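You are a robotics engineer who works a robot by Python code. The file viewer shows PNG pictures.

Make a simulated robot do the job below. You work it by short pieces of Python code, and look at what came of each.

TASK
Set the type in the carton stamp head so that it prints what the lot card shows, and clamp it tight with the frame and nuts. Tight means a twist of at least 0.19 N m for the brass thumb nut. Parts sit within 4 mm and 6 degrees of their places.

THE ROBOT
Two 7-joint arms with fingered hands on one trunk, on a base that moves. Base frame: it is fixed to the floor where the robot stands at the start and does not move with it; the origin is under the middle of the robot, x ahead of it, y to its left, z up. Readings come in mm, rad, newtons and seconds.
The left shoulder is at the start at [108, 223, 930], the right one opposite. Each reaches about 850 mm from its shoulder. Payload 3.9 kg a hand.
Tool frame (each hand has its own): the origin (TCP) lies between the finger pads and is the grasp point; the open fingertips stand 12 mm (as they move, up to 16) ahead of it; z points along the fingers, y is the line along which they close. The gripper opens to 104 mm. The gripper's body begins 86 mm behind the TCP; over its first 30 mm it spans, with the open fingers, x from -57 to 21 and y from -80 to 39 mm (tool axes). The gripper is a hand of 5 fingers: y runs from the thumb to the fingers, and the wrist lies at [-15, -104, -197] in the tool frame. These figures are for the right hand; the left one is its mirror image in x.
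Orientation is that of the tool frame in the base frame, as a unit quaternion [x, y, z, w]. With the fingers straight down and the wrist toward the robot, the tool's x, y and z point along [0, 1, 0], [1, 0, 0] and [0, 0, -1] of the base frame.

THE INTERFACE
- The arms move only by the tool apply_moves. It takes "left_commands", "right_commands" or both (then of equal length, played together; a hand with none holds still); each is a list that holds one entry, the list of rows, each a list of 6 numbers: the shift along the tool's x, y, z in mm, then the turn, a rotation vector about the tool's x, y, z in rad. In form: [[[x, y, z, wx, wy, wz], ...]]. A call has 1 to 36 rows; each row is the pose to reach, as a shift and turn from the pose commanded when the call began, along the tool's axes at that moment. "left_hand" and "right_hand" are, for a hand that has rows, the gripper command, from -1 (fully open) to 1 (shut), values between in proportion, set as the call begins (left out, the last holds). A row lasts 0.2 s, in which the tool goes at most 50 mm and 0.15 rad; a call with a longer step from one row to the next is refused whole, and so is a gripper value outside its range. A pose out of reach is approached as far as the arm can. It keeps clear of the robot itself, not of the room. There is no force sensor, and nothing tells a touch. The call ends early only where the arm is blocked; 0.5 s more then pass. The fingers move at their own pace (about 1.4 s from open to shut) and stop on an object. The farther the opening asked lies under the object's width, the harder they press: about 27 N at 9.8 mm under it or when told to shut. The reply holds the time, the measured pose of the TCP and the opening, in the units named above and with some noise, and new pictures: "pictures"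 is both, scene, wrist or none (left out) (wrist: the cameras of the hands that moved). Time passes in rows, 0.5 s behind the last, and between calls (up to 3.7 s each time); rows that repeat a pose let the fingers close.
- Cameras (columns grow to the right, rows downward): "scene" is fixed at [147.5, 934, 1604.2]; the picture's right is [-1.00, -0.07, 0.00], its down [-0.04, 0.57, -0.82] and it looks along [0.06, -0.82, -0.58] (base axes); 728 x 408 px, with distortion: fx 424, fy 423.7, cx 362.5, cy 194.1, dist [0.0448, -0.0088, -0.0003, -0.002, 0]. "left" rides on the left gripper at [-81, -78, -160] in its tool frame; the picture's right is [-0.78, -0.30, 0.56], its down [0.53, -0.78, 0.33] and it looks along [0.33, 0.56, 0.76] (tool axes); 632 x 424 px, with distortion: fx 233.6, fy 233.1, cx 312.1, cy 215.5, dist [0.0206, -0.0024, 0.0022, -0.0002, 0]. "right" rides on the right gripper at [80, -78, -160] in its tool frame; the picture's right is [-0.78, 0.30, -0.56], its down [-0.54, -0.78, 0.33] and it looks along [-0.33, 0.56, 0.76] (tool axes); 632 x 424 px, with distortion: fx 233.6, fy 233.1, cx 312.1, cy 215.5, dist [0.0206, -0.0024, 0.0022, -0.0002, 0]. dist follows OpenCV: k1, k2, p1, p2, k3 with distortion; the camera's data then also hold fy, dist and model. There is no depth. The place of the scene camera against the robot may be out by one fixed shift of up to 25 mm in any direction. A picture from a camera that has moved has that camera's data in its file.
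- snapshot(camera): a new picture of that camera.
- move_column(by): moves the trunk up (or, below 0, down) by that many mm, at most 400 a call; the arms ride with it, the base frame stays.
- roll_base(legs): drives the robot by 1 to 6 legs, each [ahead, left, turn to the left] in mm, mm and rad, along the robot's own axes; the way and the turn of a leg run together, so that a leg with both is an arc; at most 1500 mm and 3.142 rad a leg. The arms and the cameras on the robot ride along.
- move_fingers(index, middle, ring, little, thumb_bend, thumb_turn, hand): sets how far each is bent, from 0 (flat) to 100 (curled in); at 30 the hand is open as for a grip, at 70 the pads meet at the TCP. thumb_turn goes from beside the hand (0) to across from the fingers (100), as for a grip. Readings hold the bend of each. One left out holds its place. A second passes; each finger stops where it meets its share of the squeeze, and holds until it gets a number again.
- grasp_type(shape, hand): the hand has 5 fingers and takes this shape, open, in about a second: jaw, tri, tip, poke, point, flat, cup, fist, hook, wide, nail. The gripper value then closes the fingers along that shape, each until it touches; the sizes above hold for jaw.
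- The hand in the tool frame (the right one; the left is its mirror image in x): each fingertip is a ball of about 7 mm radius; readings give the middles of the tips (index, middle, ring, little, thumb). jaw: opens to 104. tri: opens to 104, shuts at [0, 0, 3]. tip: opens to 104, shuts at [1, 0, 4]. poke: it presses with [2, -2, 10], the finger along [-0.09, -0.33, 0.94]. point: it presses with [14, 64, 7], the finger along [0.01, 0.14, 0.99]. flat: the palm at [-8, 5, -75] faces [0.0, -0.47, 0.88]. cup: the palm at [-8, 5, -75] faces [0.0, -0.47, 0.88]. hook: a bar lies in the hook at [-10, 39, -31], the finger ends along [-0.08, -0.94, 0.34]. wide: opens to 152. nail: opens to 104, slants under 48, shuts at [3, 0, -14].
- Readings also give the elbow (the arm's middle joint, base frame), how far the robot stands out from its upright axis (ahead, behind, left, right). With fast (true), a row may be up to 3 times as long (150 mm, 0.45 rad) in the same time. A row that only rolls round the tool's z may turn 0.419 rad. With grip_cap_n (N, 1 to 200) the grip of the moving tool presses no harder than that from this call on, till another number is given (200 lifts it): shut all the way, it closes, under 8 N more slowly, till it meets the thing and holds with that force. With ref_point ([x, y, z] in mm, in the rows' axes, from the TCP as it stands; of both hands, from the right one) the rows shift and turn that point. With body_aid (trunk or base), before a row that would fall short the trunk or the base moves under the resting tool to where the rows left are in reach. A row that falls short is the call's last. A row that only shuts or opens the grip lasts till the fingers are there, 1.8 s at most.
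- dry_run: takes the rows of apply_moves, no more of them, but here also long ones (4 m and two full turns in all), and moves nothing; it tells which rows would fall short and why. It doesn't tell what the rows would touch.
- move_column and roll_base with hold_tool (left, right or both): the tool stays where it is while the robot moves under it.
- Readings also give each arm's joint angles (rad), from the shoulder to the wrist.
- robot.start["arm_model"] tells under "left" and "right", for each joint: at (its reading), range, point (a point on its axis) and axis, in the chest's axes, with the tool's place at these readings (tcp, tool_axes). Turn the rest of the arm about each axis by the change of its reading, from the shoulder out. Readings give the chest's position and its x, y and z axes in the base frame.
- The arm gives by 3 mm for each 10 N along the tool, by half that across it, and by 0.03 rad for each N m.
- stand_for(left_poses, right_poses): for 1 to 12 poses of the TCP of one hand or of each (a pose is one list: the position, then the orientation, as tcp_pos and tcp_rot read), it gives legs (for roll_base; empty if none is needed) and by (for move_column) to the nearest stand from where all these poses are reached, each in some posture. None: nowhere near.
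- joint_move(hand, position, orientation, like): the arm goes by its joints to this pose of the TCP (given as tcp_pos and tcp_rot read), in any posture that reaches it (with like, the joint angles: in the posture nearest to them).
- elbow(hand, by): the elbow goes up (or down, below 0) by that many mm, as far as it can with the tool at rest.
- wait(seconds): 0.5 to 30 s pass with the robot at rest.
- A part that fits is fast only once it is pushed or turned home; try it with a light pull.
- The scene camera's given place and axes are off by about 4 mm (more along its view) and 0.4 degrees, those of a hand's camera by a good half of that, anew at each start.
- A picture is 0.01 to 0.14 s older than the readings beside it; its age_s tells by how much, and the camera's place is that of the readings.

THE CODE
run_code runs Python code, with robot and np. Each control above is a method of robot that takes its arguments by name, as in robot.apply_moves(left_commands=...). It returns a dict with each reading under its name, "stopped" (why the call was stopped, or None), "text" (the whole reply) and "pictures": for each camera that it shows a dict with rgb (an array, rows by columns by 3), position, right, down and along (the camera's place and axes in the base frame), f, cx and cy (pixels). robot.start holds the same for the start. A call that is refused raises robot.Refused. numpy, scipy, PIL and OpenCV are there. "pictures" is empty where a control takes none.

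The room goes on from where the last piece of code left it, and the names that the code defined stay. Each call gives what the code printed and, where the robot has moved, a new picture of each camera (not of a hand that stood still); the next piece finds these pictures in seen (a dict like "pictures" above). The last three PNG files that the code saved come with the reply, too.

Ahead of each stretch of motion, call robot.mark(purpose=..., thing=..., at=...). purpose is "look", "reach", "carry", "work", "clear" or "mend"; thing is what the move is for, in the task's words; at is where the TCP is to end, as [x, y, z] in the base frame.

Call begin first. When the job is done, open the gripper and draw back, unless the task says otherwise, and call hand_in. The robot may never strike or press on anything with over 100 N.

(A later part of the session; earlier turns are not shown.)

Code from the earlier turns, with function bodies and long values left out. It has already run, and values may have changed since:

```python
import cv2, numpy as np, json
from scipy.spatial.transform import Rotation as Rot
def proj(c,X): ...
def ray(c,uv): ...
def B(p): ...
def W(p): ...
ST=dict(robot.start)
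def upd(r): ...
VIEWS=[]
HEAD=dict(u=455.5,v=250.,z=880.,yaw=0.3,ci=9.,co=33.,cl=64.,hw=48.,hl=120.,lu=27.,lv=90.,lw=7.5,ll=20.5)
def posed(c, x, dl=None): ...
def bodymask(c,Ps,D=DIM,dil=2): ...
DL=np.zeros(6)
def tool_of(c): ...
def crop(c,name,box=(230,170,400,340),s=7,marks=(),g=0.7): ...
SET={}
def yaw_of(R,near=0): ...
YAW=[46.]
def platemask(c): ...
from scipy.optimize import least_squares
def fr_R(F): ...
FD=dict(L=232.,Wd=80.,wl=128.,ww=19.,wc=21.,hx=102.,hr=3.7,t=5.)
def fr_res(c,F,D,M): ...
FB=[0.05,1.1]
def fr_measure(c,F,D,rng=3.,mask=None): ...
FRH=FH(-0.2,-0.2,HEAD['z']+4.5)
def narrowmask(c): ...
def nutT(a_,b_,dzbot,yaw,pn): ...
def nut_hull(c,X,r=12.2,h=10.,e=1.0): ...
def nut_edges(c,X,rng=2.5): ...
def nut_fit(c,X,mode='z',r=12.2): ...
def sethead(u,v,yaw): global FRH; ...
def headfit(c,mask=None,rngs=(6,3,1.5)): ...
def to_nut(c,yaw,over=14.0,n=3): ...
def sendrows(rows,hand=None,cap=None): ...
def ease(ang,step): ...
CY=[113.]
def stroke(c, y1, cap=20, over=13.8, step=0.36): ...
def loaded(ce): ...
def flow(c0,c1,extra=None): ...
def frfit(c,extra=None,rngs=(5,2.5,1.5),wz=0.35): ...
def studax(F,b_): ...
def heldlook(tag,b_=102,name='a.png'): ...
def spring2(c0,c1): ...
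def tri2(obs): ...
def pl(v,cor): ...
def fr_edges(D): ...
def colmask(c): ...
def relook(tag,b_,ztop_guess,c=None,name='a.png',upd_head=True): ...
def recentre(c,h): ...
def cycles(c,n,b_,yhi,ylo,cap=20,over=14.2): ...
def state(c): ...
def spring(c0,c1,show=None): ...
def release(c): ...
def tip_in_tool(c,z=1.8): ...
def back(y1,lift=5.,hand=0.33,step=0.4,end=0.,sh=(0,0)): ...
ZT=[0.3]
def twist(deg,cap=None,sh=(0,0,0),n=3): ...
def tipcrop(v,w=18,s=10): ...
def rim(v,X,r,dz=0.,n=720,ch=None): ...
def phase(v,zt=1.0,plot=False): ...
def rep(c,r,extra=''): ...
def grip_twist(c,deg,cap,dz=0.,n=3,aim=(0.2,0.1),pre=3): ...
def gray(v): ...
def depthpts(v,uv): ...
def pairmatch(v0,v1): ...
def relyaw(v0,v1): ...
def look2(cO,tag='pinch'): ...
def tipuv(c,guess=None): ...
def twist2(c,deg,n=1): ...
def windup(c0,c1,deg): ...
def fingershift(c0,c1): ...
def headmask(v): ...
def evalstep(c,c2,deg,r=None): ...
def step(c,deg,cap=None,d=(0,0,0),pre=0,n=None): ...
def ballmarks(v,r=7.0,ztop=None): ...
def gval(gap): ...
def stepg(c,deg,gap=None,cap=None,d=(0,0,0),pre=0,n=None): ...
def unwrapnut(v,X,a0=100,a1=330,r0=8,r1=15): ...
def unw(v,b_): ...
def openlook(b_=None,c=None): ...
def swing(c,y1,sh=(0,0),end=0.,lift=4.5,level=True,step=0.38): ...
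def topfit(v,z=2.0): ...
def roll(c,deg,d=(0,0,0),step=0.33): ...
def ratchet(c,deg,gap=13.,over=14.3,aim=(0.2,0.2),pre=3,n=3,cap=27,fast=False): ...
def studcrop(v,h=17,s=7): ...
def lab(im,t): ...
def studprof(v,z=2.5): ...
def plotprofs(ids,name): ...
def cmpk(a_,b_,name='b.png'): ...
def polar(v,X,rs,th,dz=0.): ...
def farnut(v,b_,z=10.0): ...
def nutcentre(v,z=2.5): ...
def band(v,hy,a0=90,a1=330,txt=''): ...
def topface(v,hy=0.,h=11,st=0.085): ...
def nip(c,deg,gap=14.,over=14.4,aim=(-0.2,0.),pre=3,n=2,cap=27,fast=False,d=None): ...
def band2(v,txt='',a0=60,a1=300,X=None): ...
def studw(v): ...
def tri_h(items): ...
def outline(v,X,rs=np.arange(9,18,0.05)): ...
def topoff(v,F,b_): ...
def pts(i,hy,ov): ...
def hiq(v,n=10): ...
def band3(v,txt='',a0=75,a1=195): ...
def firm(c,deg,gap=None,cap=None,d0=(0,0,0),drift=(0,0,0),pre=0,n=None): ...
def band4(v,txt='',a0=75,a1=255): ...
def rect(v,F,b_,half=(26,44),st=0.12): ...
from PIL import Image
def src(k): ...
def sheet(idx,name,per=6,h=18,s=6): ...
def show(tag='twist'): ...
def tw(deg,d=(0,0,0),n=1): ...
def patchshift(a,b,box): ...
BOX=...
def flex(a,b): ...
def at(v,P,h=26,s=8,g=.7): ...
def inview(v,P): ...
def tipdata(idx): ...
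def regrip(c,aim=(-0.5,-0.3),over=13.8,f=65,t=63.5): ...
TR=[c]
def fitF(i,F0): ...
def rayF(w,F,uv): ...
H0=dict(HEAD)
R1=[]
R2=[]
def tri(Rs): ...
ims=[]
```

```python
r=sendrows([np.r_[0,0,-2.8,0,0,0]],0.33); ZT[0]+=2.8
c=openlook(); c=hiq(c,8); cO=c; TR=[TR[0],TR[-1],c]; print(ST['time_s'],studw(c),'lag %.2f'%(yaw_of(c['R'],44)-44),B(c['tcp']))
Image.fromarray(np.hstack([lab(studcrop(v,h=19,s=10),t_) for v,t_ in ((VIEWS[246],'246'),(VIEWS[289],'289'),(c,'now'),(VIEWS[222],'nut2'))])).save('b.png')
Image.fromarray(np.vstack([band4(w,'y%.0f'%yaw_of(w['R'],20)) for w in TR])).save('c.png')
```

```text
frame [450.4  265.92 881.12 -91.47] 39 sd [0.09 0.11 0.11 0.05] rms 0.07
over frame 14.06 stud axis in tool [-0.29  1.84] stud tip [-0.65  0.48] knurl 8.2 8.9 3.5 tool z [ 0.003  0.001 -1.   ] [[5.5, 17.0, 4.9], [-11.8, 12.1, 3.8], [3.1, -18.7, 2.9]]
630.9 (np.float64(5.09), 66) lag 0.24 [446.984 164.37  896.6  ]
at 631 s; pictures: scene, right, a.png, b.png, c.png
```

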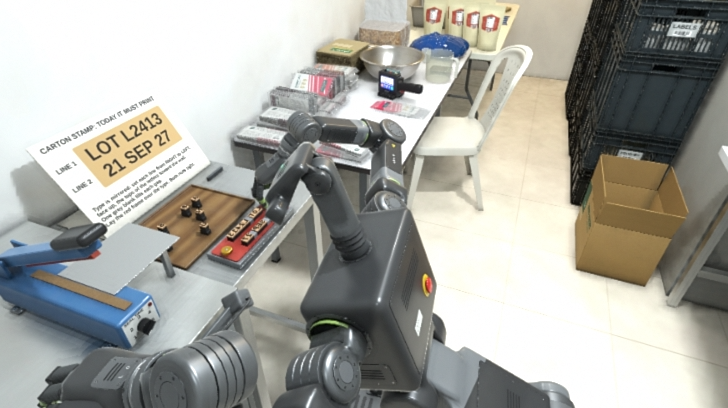

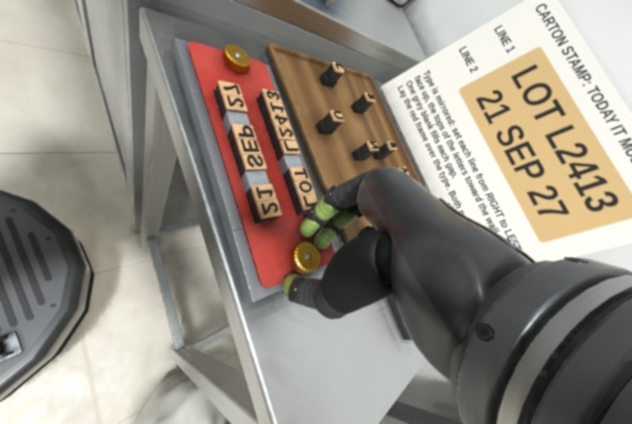

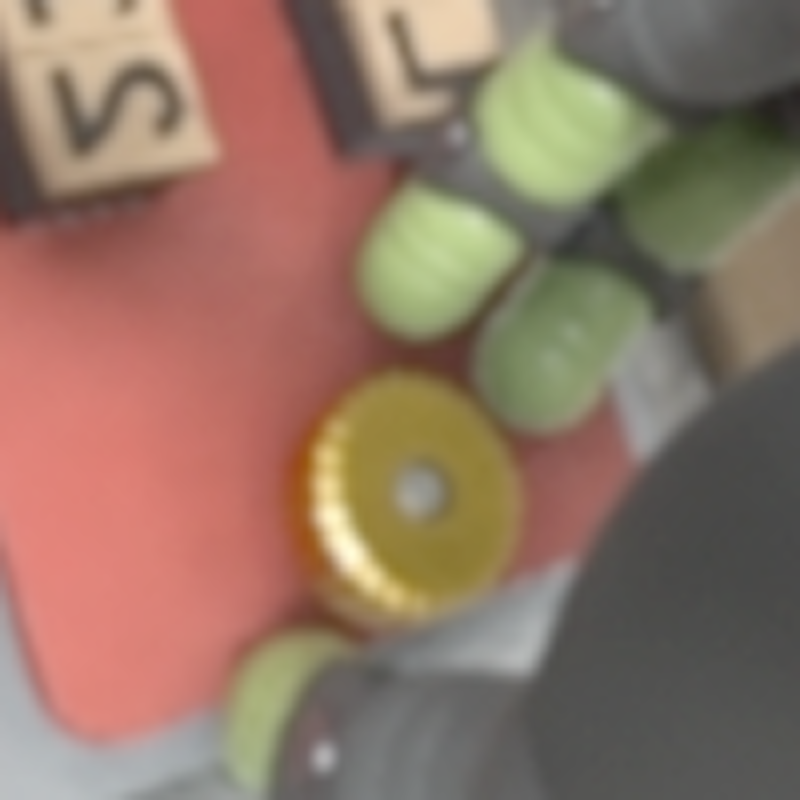

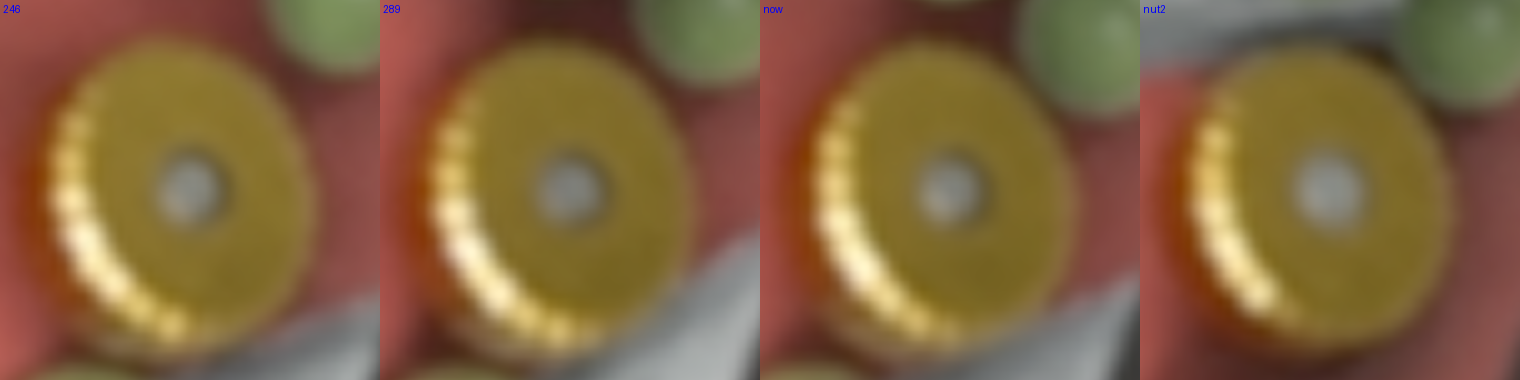

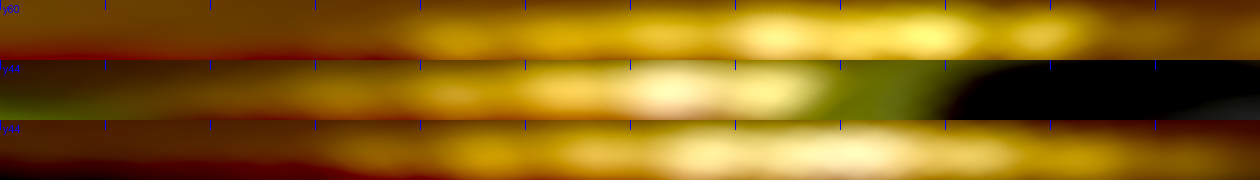

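```python
def steady(v): 
    T=v['tips'][[0,1,4]]; return abs(v['n_'][0]+.5)<1.6 and T[2,2]<3.6 and T[0,2]<4.7 and T[1,2]<5
d=np.r_[c['n_'][:2]-[-0.7,-0.4],c['over']-14.7]; print(d)
sendrows([np.r_[d,0,0,0]],0.42); ZT[0]-=d[2]
upd(robot.move_fingers(index=65,middle=65,thumb_bend=63.5,hand='right')); TR=[c]
c=show('grip'); cG=c
for k in range(3):
    cp=c; c=tw(12); flex(cG,c)
```

```text
[ 0.05   0.88  -0.635]
t 633.3 cmd 44 B [447.9 164.4 897.1] tips [[4.9, 15.1, 4.3], [-11.5, 14.1, 4.1], [0.3, -16.7, 1.7]] span 31.3 gap 16.4 bend [65.0, 65.0, 95.0, 96.0, 62.0, 100.0] nut [-1.1  0.3] lag 0.24 (np.float64(6.41), 38) 
t 634.2 cmd 32 B [447.8 164.1 897.6] tips [[6.2, 14.4, 5.2], [-11.5, 14.1, 4.1], [1.1, -16.6, 2.5]] span 30.9 gap 16.4 bend [64.0, 64.0, 95.0, 96.0, 62.0, 100.0] nut [-0.9  0.4] lag 0.38 (np.float64(5.13), 54) 
{'index': [1.49, -2.62], 'index2': [2.03, -2.14], 'middle': [-0.0, 0.66], 'thumb': [0.08, -0.14]}
t 635.0 cmd 20 B [449.  165.7 898. ] tips [[4.5, 14.3, 3.9], [-11.5, 14.1, 4.1], [1.6, -17.1, 3.7]] span 31.3 gap 16.8 bend [64.0, 64.0, 95.0, 96.0, 64.0, 100.0] nut [-0.4 -0. ] lag -0.06 (np.float64(5.21), 37) 
{'index': [-0.45, -2.14], 'index2': [-0.21, -2.58], 'middle': [0.13, 0.47], 'thumb': [0.11, 0.63]}
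t 635.7 cmd 8 B [448.6 165.3 896.1] tips [[6.8, 13.4, 4.3], [-11.5, 14.1, 4.1], [0.5, -17.1, 2.5]] span 30.9 gap 15.7 bend [66.0, 65.0, 95.0, 96.0, 62.0, 100.0] nut [-0.8  0.4] lag 0.35 (np.float64(4.96), 53) 
{'index': [1.28, -2.56], 'index2': [0.6, -2.43], 'middle': [0.56, 0.75], 'thumb': [-0.52, -0.75]}
at 636 s; pictures: scene, right, b.png, a.png
```

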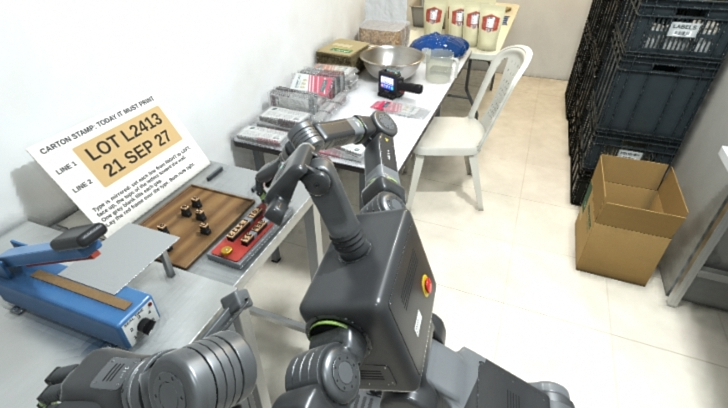

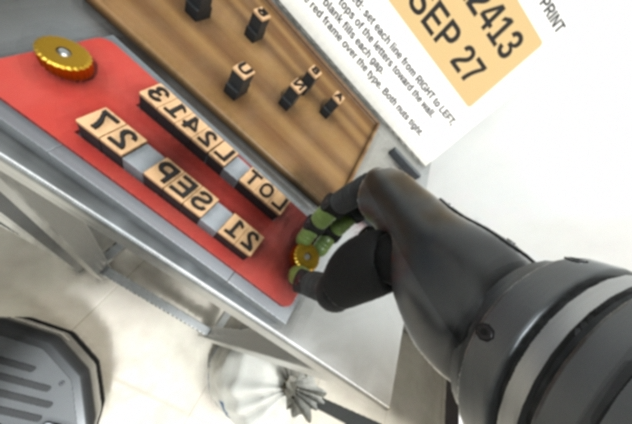

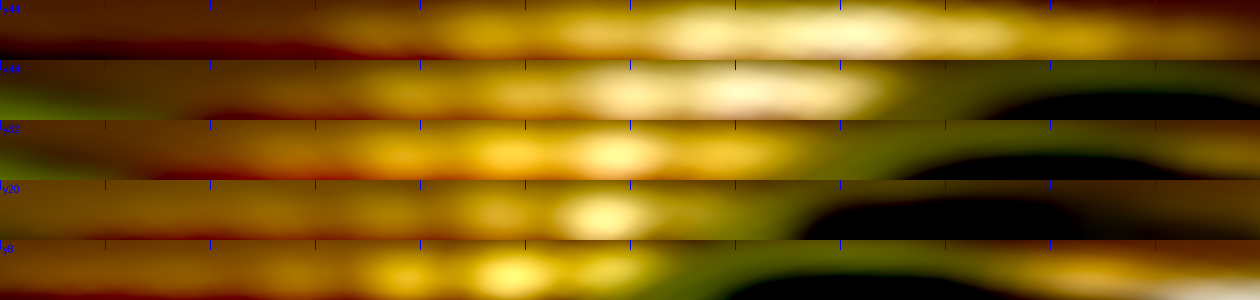

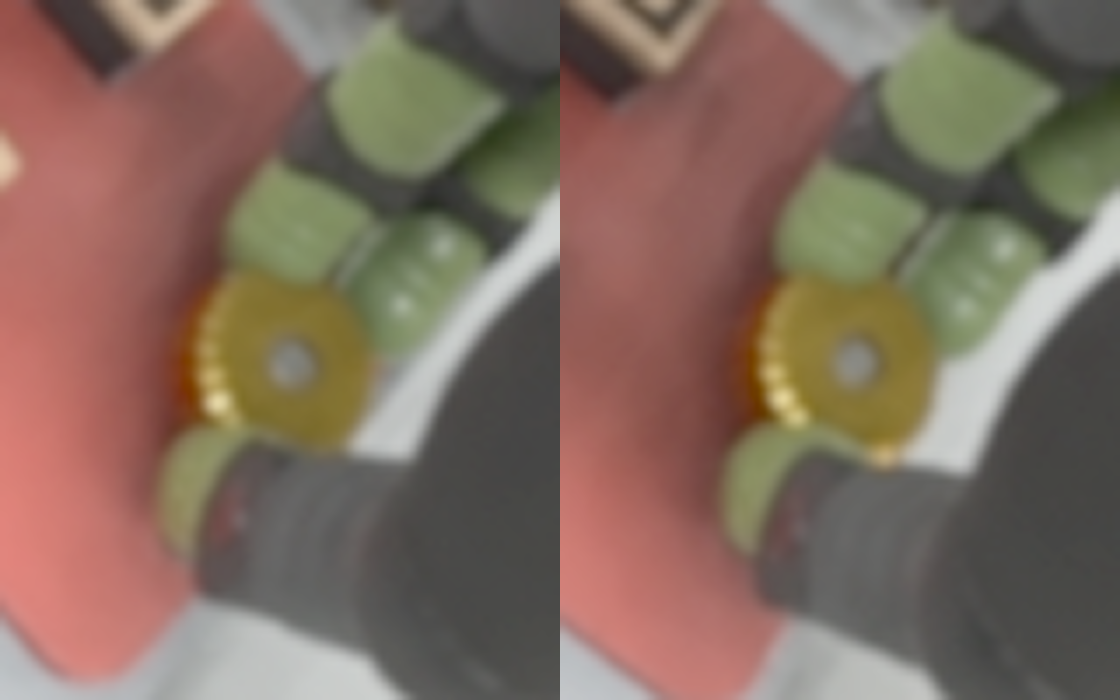

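```python
cG2=c; TR=[c]
for k in range(5):
    upd(robot.wait(seconds=0.5)); c=show('hold'); flex(cG2,c)
Image.fromarray(np.hstack([crop(w,None,box=(278,205,338,300),s=4,g=.6) for w in TR])).save('a.png')
```

```text
t 636.2 cmd 8 B [448.4 165.7 896.6] tips [[4.5, 14.1, 4.7], [-11.5, 14.1, 4.1], [1.5, -17.2, 2.5]] span 31.3 gap 17.2 bend [64.0, 65.0, 95.0, 96.0, 62.0, 100.0] nut [-1.   0.1] lag 0.27 (np.float64(5.42), 48) 
{'index': [-0.08, -0.78], 'index2': [-0.6, -1.05], 'middle': [0.03, 0.01], 'thumb': [-0.1, -0.47]}
t 636.9 cmd 8 B [448.4 165.7 896.2] tips [[6.2, 14.1, 3.3], [-11.5, 14.1, 4.1], [0.6, -17.2, 3.0]] span 31.3 gap 16.5 bend [65.0, 65.0, 95.0, 96.0, 62.0, 100.0] nut [-1.   0.3] lag 0.27 (np.float64(4.91), 53) 
{'index': [-0.34, 0.18], 'index2': [-0.83, 0.04], 'middle': [0.01, 0.02], 'thumb': [0.02, -0.12]}
t 637.4 cmd 8 B [448.5 165.5 896.2] tips [[7.2, 13.1, 3.2], [-11.5, 14.1, 4.1], [0.6, -17.2, 3.0]] span 30.8 gap 15.9 bend [65.0, 65.0, 95.0, 96.0, 62.0, 100.0] nut [-0.8  0.4] lag 0.27 (np.float64(5.12), 59) 
{'index': [0.32, -0.41], 'index2': [0.1, -0.52], 'middle': [0.04, -0.0], 'thumb': [-0.01, -0.1]}
t 638.0 cmd 8 B [448.5 165.6 896.6] tips [[5.5, 14.1, 3.9], [-11.5, 14.1, 4.1], [1.0, -18.1, 4.3]] span 32.2 gap 16.6 bend [65.0, 65.0, 95.0, 96.0, 65.0, 100.0] nut [-0.9  0.1] lag 0.27 (np.float64(5.18), 43) 
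{'index': [-0.21, -0.24], 'index2': [-0.79, -0.4], 'middle': [0.04, -0.03], 'thumb': [0.37, 0.87]}
t 638.5 cmd 8 B [448.4 165.7 896.3] tips [[5.5, 14.1, 3.9], [-11.5, 14.1, 4.1], [1.0, -17.2, 2.8]] span 31.3 gap 16.1 bend [65.0, 64.0, 95.0, 96.0, 63.0, 100.0] nut [-1.1  0.4] lag 0.27 (np.float64(4.84), 56) 
{'index': [-0.26, -0.15], 'index2': [-0.79, -0.36], 'middle': [0.06, 0.03], 'thumb': [0.11, 0.26]}
at 638 s; pictures: scene, b.png, a.png
```

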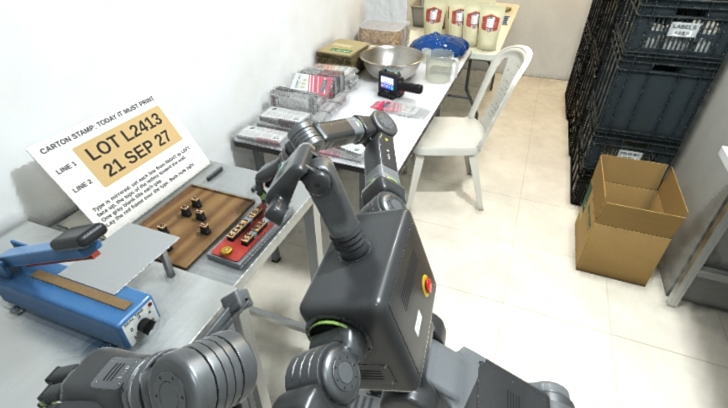

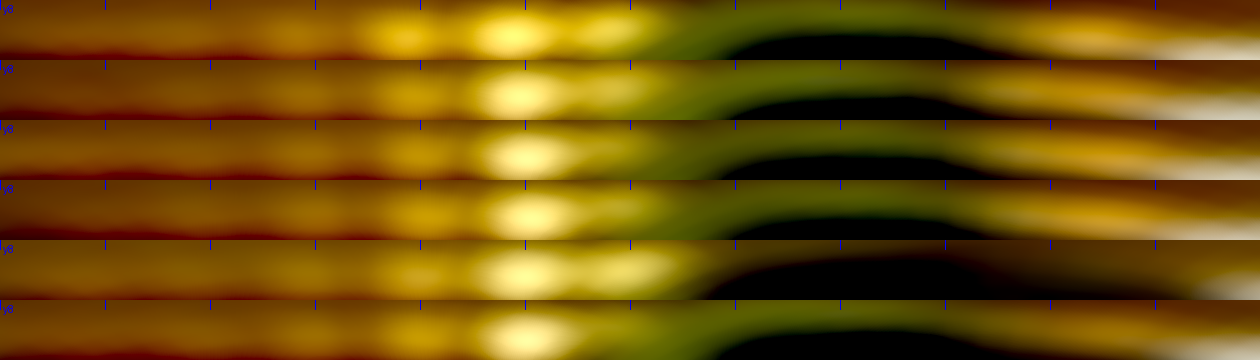

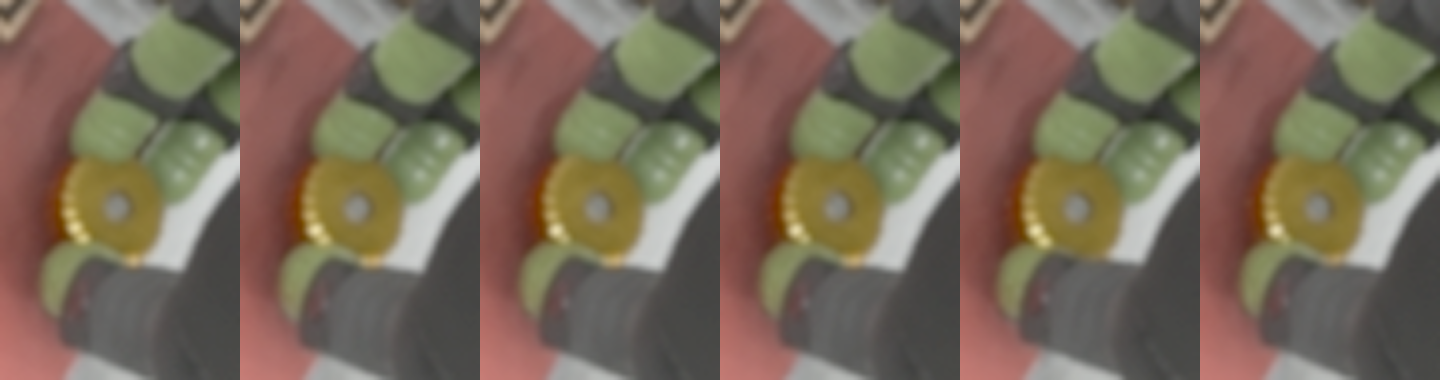

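```python
a_=np.radians(32); want=Rot.from_rotvec([0,0,-a_]).apply([-2.6,-0.3,0])[:2]
sh=c['n_'][:2]-want; print(sh)
c=swing(c,40,sh=sh,end=0.,lift=2.5)
c=hiq(c,8); cO=c; TR=[c]; print(studw(c),'lag %.2f'%(yaw_of(c['R'],40)-40))
```

```text
[ 1.284 -0.763]
swing t 639.8 5 rows None lev [-0.002 -0.003  0.   ]
frame [449.79 268.61 880.92 -91.42] 39 sd [0.09 0.13 0.12 0.05] rms 0.08
over frame 14.21 stud axis in tool [-1.07  1.43] stud tip [-1.95  0.16] knurl 12.8 2.6 3.3 tool z [-0.    -0.004 -1.   ] [[8.5, 23.8, 3.5], [-7.6, 24.7, 3.5], [0.4, -25.7, 2.4]]
(np.float64(4.72), 68) lag 0.27
at 640 s; pictures: scene, right, a.png
```

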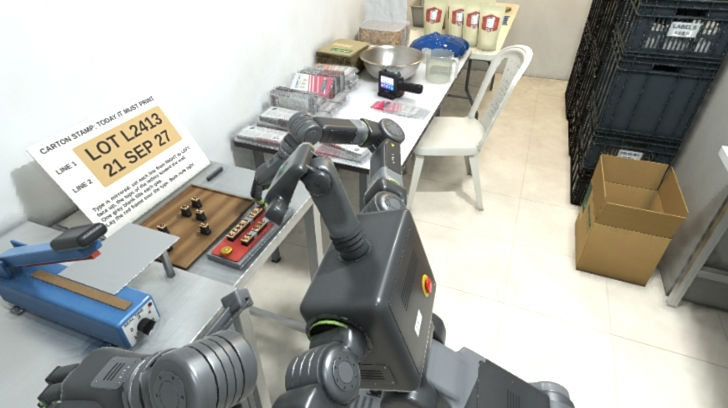

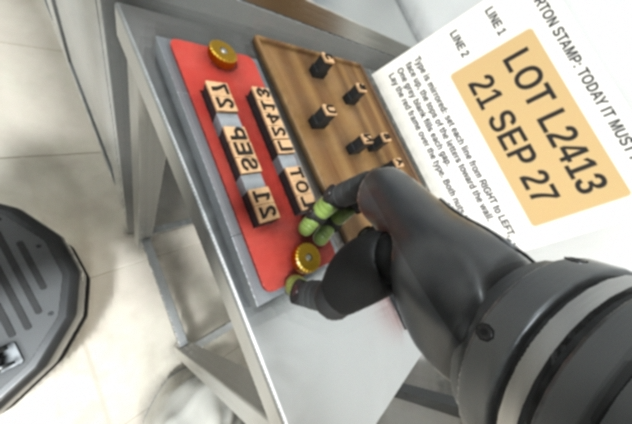

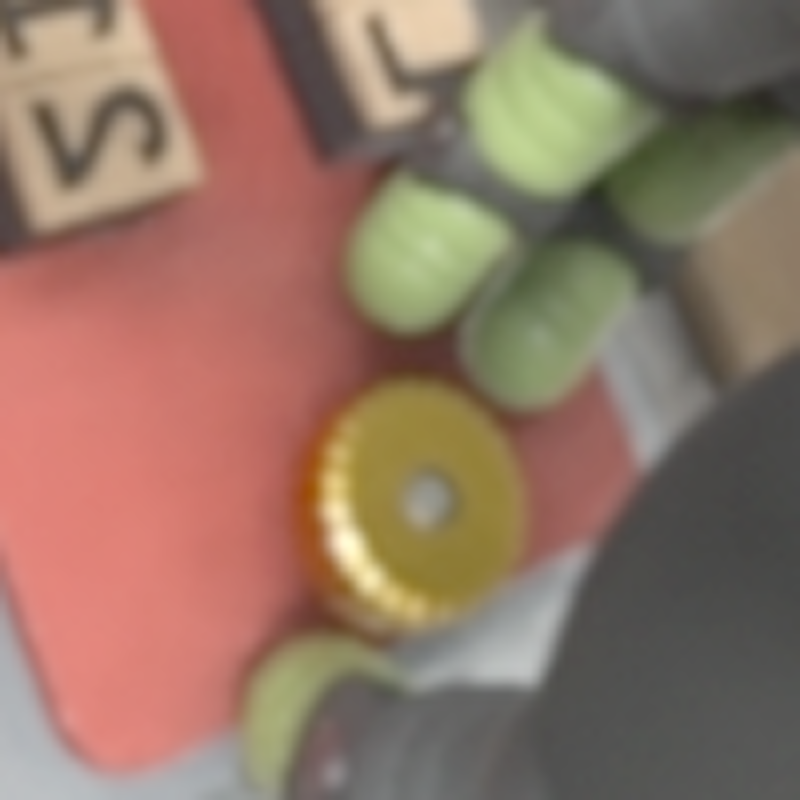

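```python
def setf(i,m,t,**kw):
    upd(robot.move_fingers(index=i,middle=m,thumb_bend=t,hand='right',**kw)); return show('grip')
def still():
    a=TR[-1]; upd(robot.wait(seconds=0.5)); b=show('hold'); f={k:patchshift(a,b,bx) for k,bx in BOX.items()}; m=max(np.abs(x).max() for x in f.values()); print('   jitter %.2f'%m,{k:x.tolist() for k,x in f.items()}); return b,m
c=setf(63.5,64,62); c,m=still()
if m<0.2:
    c=setf(64.5,65,63); c,m=still()
```

```text
t 640.6 cmd 40 B [447.7 165.4 897.6] tips [[5.8, 16.0, 4.0], [-10.9, 14.9, 4.2], [1.2, -19.3, 3.2]] span 34.8 gap 20.1 bend [63.0, 64.0, 95.0, 96.0, 61.0, 100.0] nut [-1.6  0.1] lag 0.02 (np.float64(5.26), 51) 
t 641.1 cmd 40 B [447.7 165.4 897.7] tips [[5.8, 16.0, 4.0], [-10.9, 14.9, 4.2], [1.2, -19.3, 3.2]] span 34.8 gap 20.5 bend [63.0, 64.0, 95.0, 96.0, 61.0, 100.0] nut [-1.8  0.1] lag 0.02 (np.float64(5.43), 37) 
   jitter 0.08 {'index': [-0.05, -0.03], 'index2': [0.01, -0.02], 'middle': [0.02, -0.08], 'thumb': [0.01, 0.04]}
t 642.1 cmd 40 B [447.7 165.5 897.8] tips [[5.6, 14.5, 4.5], [-10.3, 13.6, 4.1], [1.3, -17.2, 3.6]] span 31.2 gap 17.9 bend [64.0, 64.0, 95.0, 96.0, 63.0, 100.0] nut [-1.6  0.1] lag 0.02 (np.float64(5.17), 56) 
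t 642.7 cmd 40 B [447.6 165.5 897.7] tips [[5.6, 14.5, 4.5], [-10.3, 13.6, 4.1], [1.3, -17.2, 3.6]] span 31.2 gap 17.9 bend [63.0, 64.0, 95.0, 96.0, 63.0, 100.0] nut [-1.7  0.2] lag 0.02 (np.float64(5.6), 37) 
   jitter 0.09 {'index': [-0.02, -0.02], 'index2': [-0.04, -0.02], 'middle': [0.02, 0.03], 'thumb': [0.02, 0.09]}
at 643 s; pictures: scene, right, b.png, a.png
```

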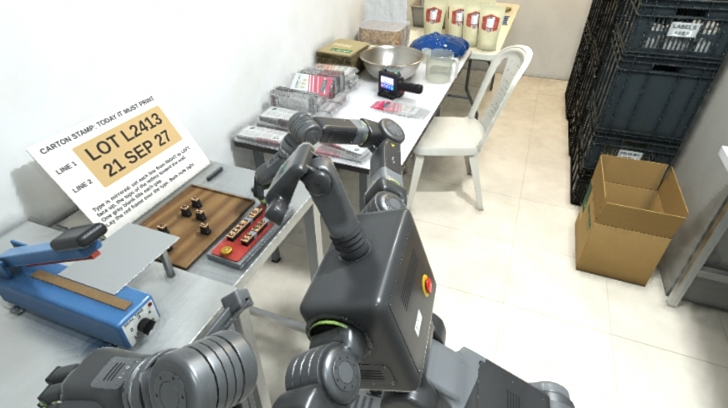

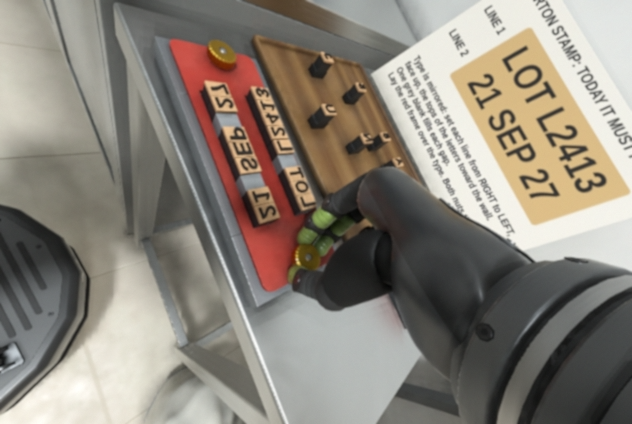

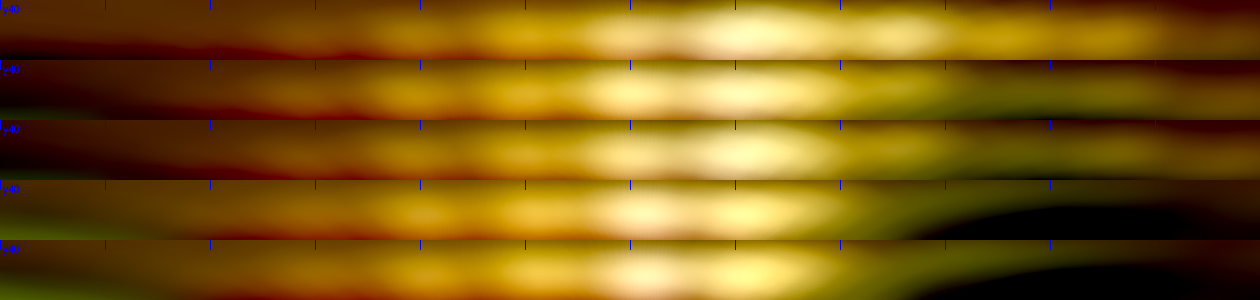

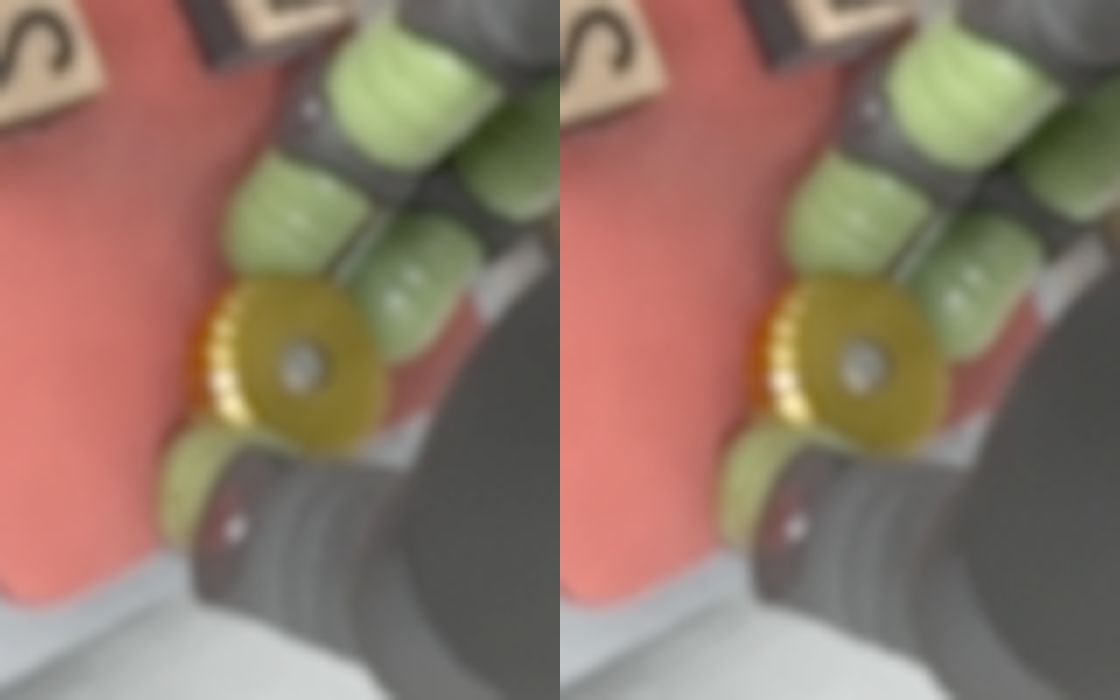

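```python
c=setf(65,65.5,63.5); c,m=still()
if m<0.2:
    c=setf(65.5,66,64); c,m=still()
```

```text
t 643.6 cmd 40 B [447.6 165.7 898. ] tips [[7.2, 13.6, 4.5], [-10.3, 13.6, 4.1], [0.8, -17.8, 3.3]] span 31.4 gap 16.4 bend [64.0, 64.0, 95.0, 96.0, 63.0, 100.0] nut [-1.8 -0.4] lag 0.02 (np.float64(5.78), 47) 
t 644.5 cmd 40 B [447.6 165.7 897.9] tips [[7.2, 13.6, 4.5], [-10.3, 13.6, 4.1], [0.8, -17.8, 3.3]] span 31.4 gap 16.8 bend [64.0, 64.0, 95.0, 96.0, 63.0, 100.0] nut [-1.8  0.1] lag 0.02 (np.float64(5.46), 38) 
   jitter 0.30 {'index': [-0.07, -0.21], 'index2': [-0.11, -0.1], 'middle': [-0.05, -0.12], 'thumb': [0.03, 0.3]}
at 645 s; pictures: scene, b.png, a.png
```

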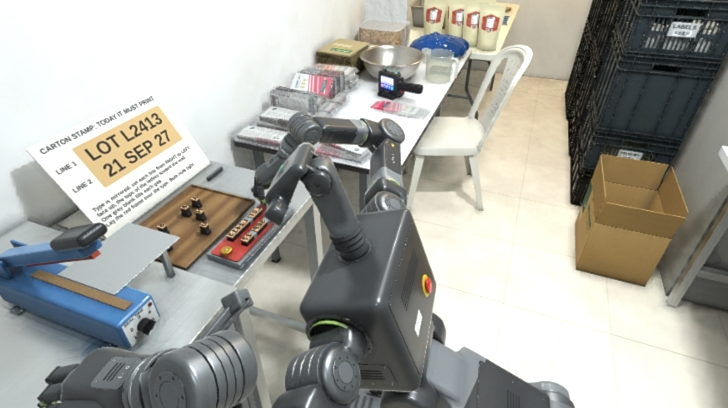

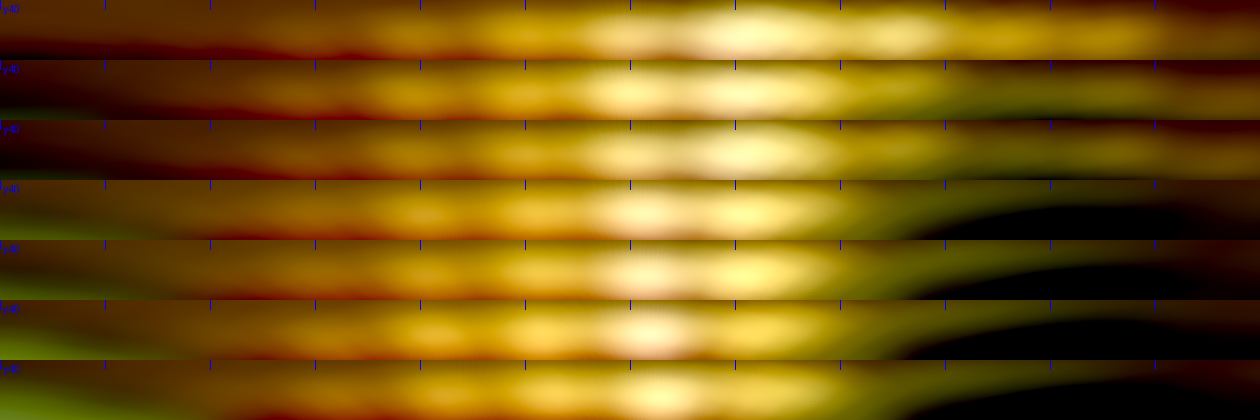

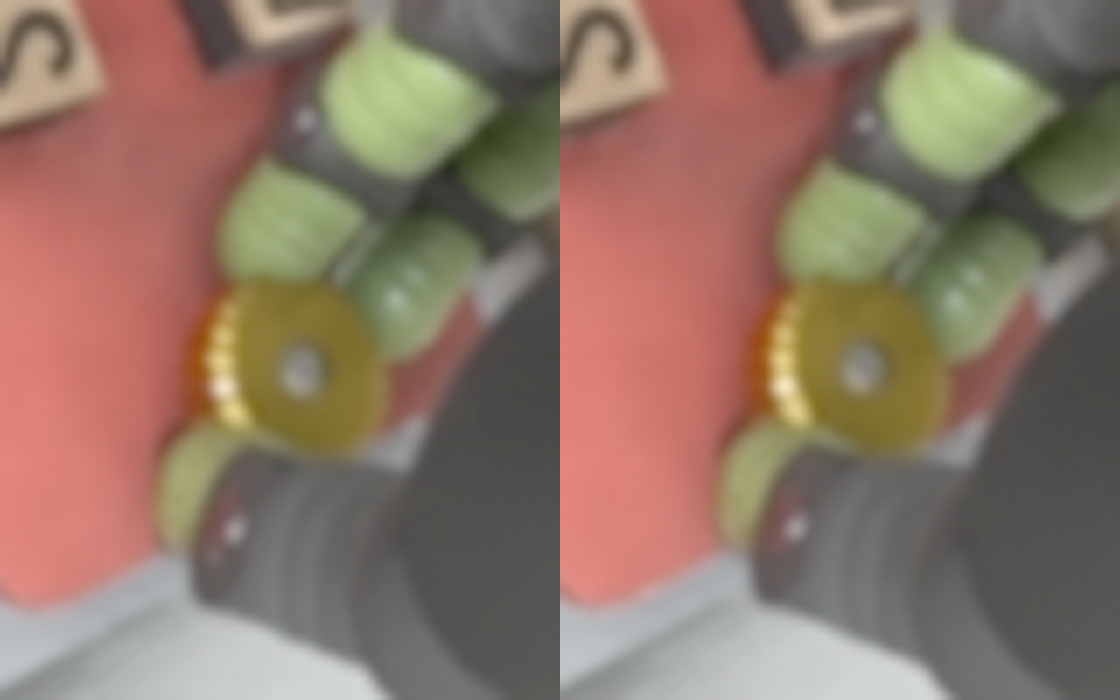

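```python
cG=c; TR=[cO,c]
def tw(deg,d=(0,0,0),n=1,about=None):
    d=np.array(d,float); p=np.r_[about,0] if about is not None else np.zeros(3); rows=[]
    for s in np.arange(1,n+1)/n:
        a=np.radians(deg)*s; rows.append(np.r_[d*s+p-Rot.from_rotvec([0,0,a]).apply(p),0,0,a])
    r=sendrows(rows); CY[0]-=deg; YAW[0]=CY[0]; ZT[0]-=d[2]
    return show()
for k in range(4):
    cp=c; c=tw(8,about=(-1.8,0)); flex(cG,c)
```

```text
t 645.2 cmd 32 B [447.4 165.9 897.9] tips [[6.6, 12.4, 3.5], [-10.3, 13.6, 4.1], [0.6, -16.3, 3.3]] span 29.3 gap 16.2 bend [65.0, 64.0, 95.0, 96.0, 63.0, 100.0] nut [-2.  -0.1] lag 0.13 (np.float64(5.18), 36) 
{'index': [-0.53, -0.11], 'index2': [0.33, -0.14], 'middle': [0.07, 0.22], 'thumb': [-0.01, 0.11]}
t 645.9 cmd 24 B [449.6 166.8 896.7] tips [[5.7, 14.1, 3.2], [-10.3, 13.6, 4.1], [0.6, -16.3, 3.3]] span 30.1 gap 16.3 bend [66.0, 64.0, 95.0, 96.0, 63.0, 100.0] nut [-2.  -0.6] lag 0.00 (np.float64(5.74), 44) 
{'index': [-0.88, 1.34], 'index2': [-0.12, 1.28], 'middle': [0.01, 0.53], 'thumb': [-0.16, 0.12]}
t 646.7 cmd 16 B [449.5 167.  896.8] tips [[6.4, 13.9, 4.3], [-11.4, 11.8, 4.5], [0.6, -16.3, 3.3]] span 29.2 gap 16.4 bend [64.0, 65.0, 95.0, 96.0, 63.0, 100.0] nut [-2.4 -0.1] lag 0.30 (np.float64(5.25), 42) 
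{'index': [-0.23, 0.04], 'index2': [-0.35, -0.48], 'middle': [-0.03, 0.07], 'thumb': [-0.43, -0.19]}
t 647.4 cmd 8 B [449.6 166.3 896.9] tips [[6.4, 13.9, 4.3], [-11.6, 13.8, 4.0], [0.6, -16.3, 3.3]] span 30.2 gap 16.7 bend [64.0, 64.0, 95.0, 96.0, 63.0, 100.0] nut [-1.7  0.2] lag 0.02 (np.float64(4.85), 44) 
{'index': [-0.35, 0.17], 'index2': [-0.41, -0.3], 'middle': [0.88, 0.52], 'thumb': [-0.44, -0.39]}
at 647 s; pictures: scene, right, b.png, a.png
```

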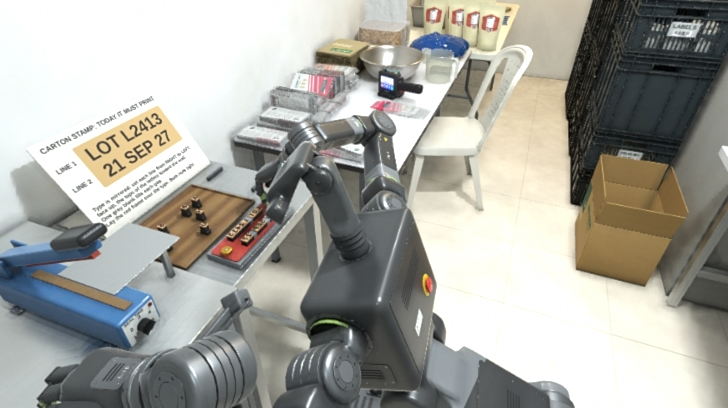

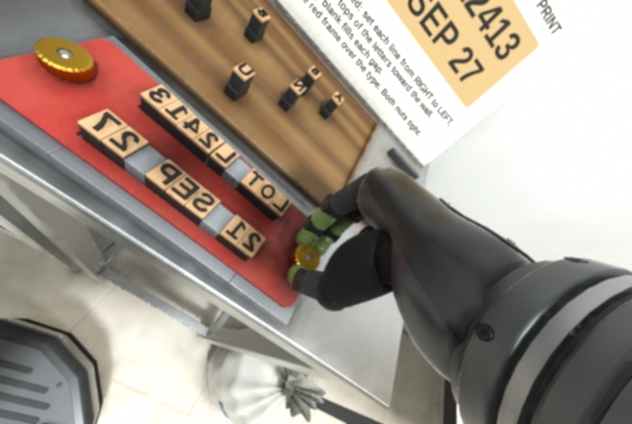

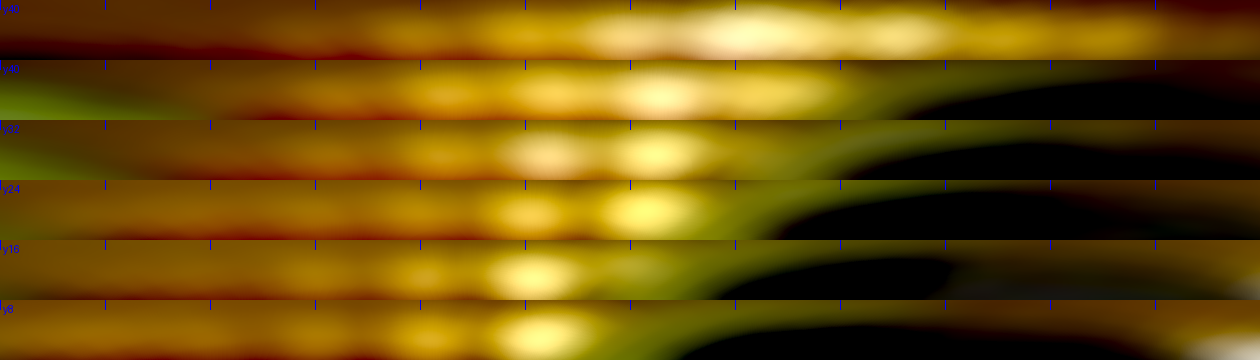

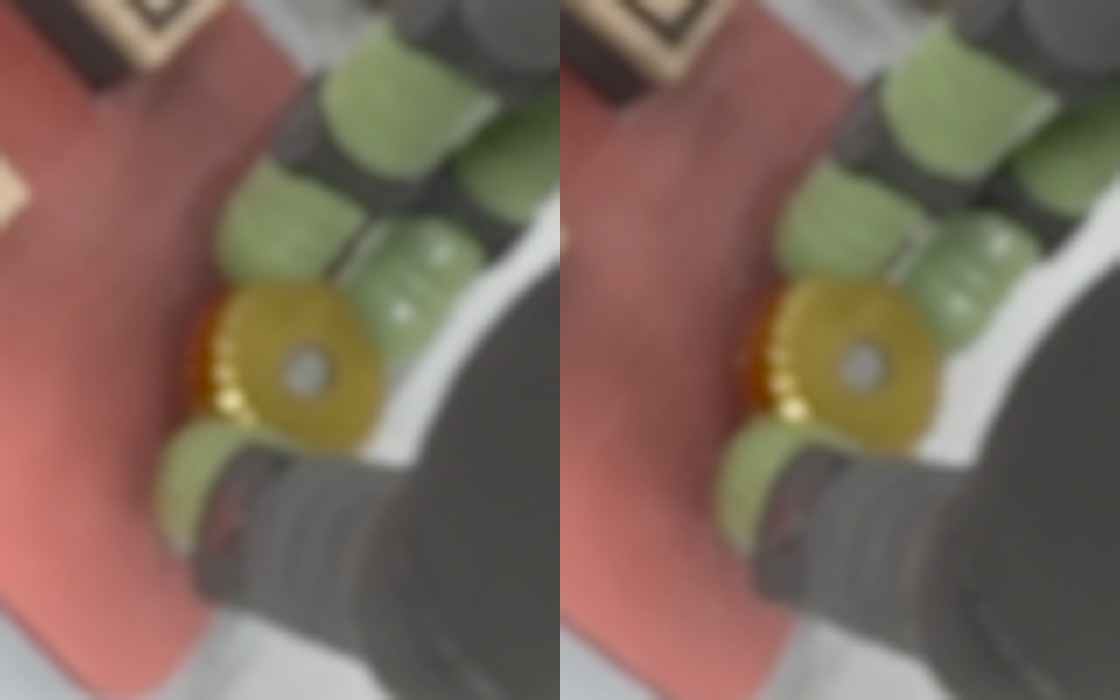

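```python
n=len(VIEWS); print([(i,VIEWS[i]['tag']) for i in range(n-12,n)])
base=n-10
for i in range(base+1,n): print(i,VIEWS[i]['tag'],end=' '); flex(VIEWS[base],VIEWS[i])
ims=[lab(crop(VIEWS[i],None,box=(283,222,340,295),s=5,g=.6),str(i)) for i in (base,base+2,base+5,n-1,290,292,294,286,199,146)]
Image.fromarray(np.vstack([np.hstack(ims[:5]),np.hstack(ims[5:])])).save('a.png')
```

```text
[(320, 'hold'), (321, 'open'), (322, 'grip'), (323, 'hold'), (324, 'grip'), (325, 'hold'), (326, 'grip'), (327, 'hold'), (328, 'twist'), (329, 'twist'), (330, 'twist'), (331, 'twist')]
323 hold {'index': [-0.05, -0.03], 'index2': [0.01, -0.02], 'middle': [0.02, -0.08], 'thumb': [0.01, 0.04]}
324 grip {'index': [0.15, -1.22], 'index2': [0.13, -1.08], 'middle': [-0.04, -0.68], 'thumb': [0.28, 2.28]}
325 hold {'index': [0.12, -1.24], 'index2': [0.1, -1.09], 'middle': [-0.04, -0.66], 'thumb': [0.32, 2.39]}
326 grip {'index': [0.31, -2.82], 'index2': [0.22, -2.55], 'middle': [-0.2, -0.84], 'thumb': [0.29, 2.08]}
327 hold {'index': [0.26, -3.04], 'index2': [0.1, -2.68], 'middle': [-0.24, -0.97], 'thumb': [0.33, 2.4]}
328 twist {'index': [-0.3, -3.22], 'index2': [0.52, -2.86], 'middle': [-0.19, -0.65], 'thumb': [0.25, 2.23]}
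329 twist {'index': [-0.53, -2.05], 'index2': [0.04, -1.36], 'middle': [-0.18, -0.57], 'thumb': [0.24, 1.74]}
330 twist {'index': [0.28, -3.2], 'index2': [-0.18, -3.18], 'middle': [-0.09, -0.87], 'thumb': [0.16, 1.37]}
331 twist {'index': [0.16, -3.01], 'index2': [-0.36, -3.12], 'middle': [0.89, -0.49], 'thumb': [0.25, 1.32]}
at 647 s; pictures: a.png
```

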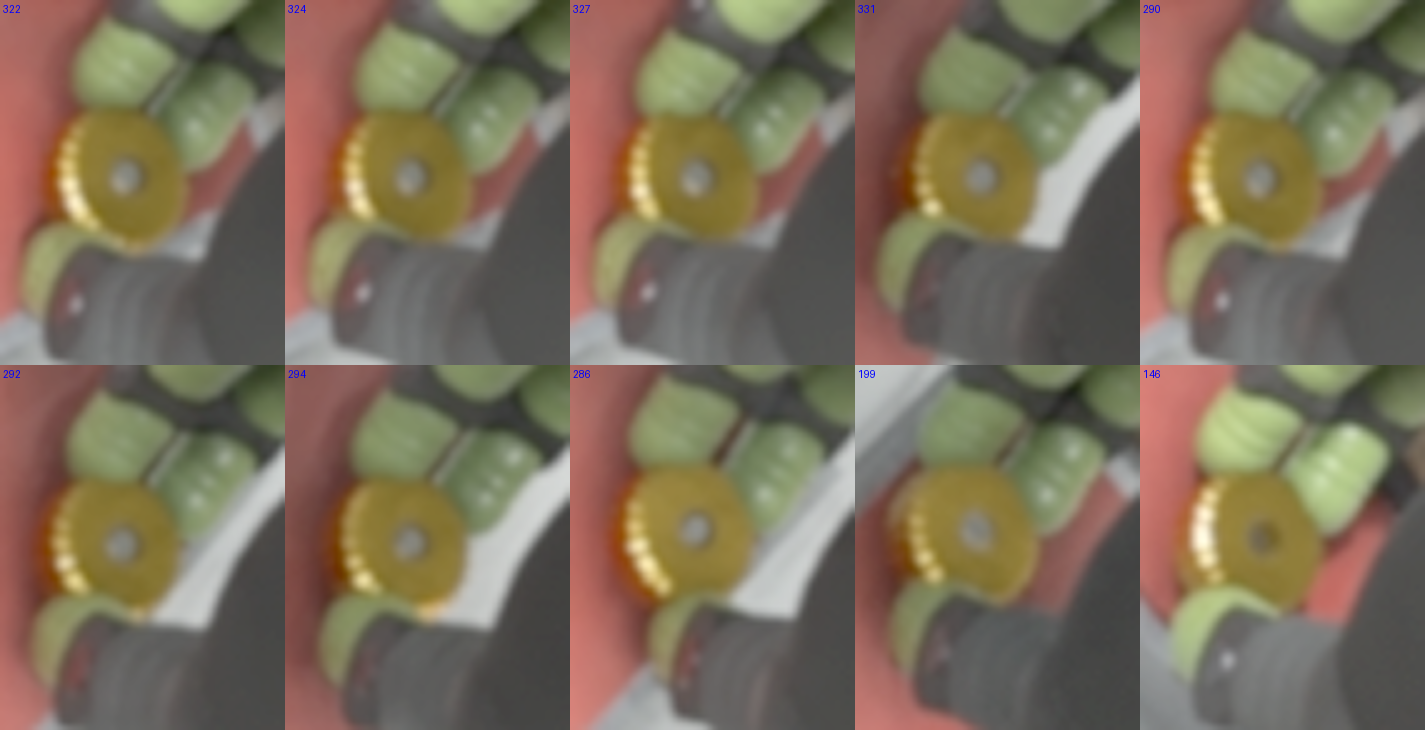

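```python
TR=[c]
c=setf(66,66,65); c,m=still(); flex(TR[0],c)
```

```text
t 648.8 cmd 8 B [449.5 166.4 896.6] tips [[6.4, 12.9, 3.9], [-10.9, 13.3, 3.7], [-0.3, -14.5, 3.4]] span 27.6 gap 13.4 bend [66.0, 66.0, 95.0, 96.0, 65.0, 100.0] nut [-1.8  0.7] lag 0.10 (np.float64(5.06), 57) 
t 649.3 cmd 8 B [449.9 166.9 897. ] tips [[5.1, 12.4, 4.6], [-12.1, 12.4, 4.8], [0.0, -16.1, 3.8]] span 28.5 gap 13.3 bend [65.0, 65.0, 95.0, 96.0, 66.0, 100.0] nut [-2.1 -0.5] lag 0.10 (np.float64(5.55), 37) 
   jitter 2.11 {'index': [-1.13, -1.01], 'index2': [-2.11, -1.33], 'middle': [-0.33, -1.68], 'thumb': [-0.64, 0.04]}
{'index': [-1.11, -1.75], 'index2': [-1.72, -1.68], 'middle': [-1.07, -2.58], 'thumb': [-1.09, 3.04]}
at 649 s; pictures: scene, right, b.png, a.png
```

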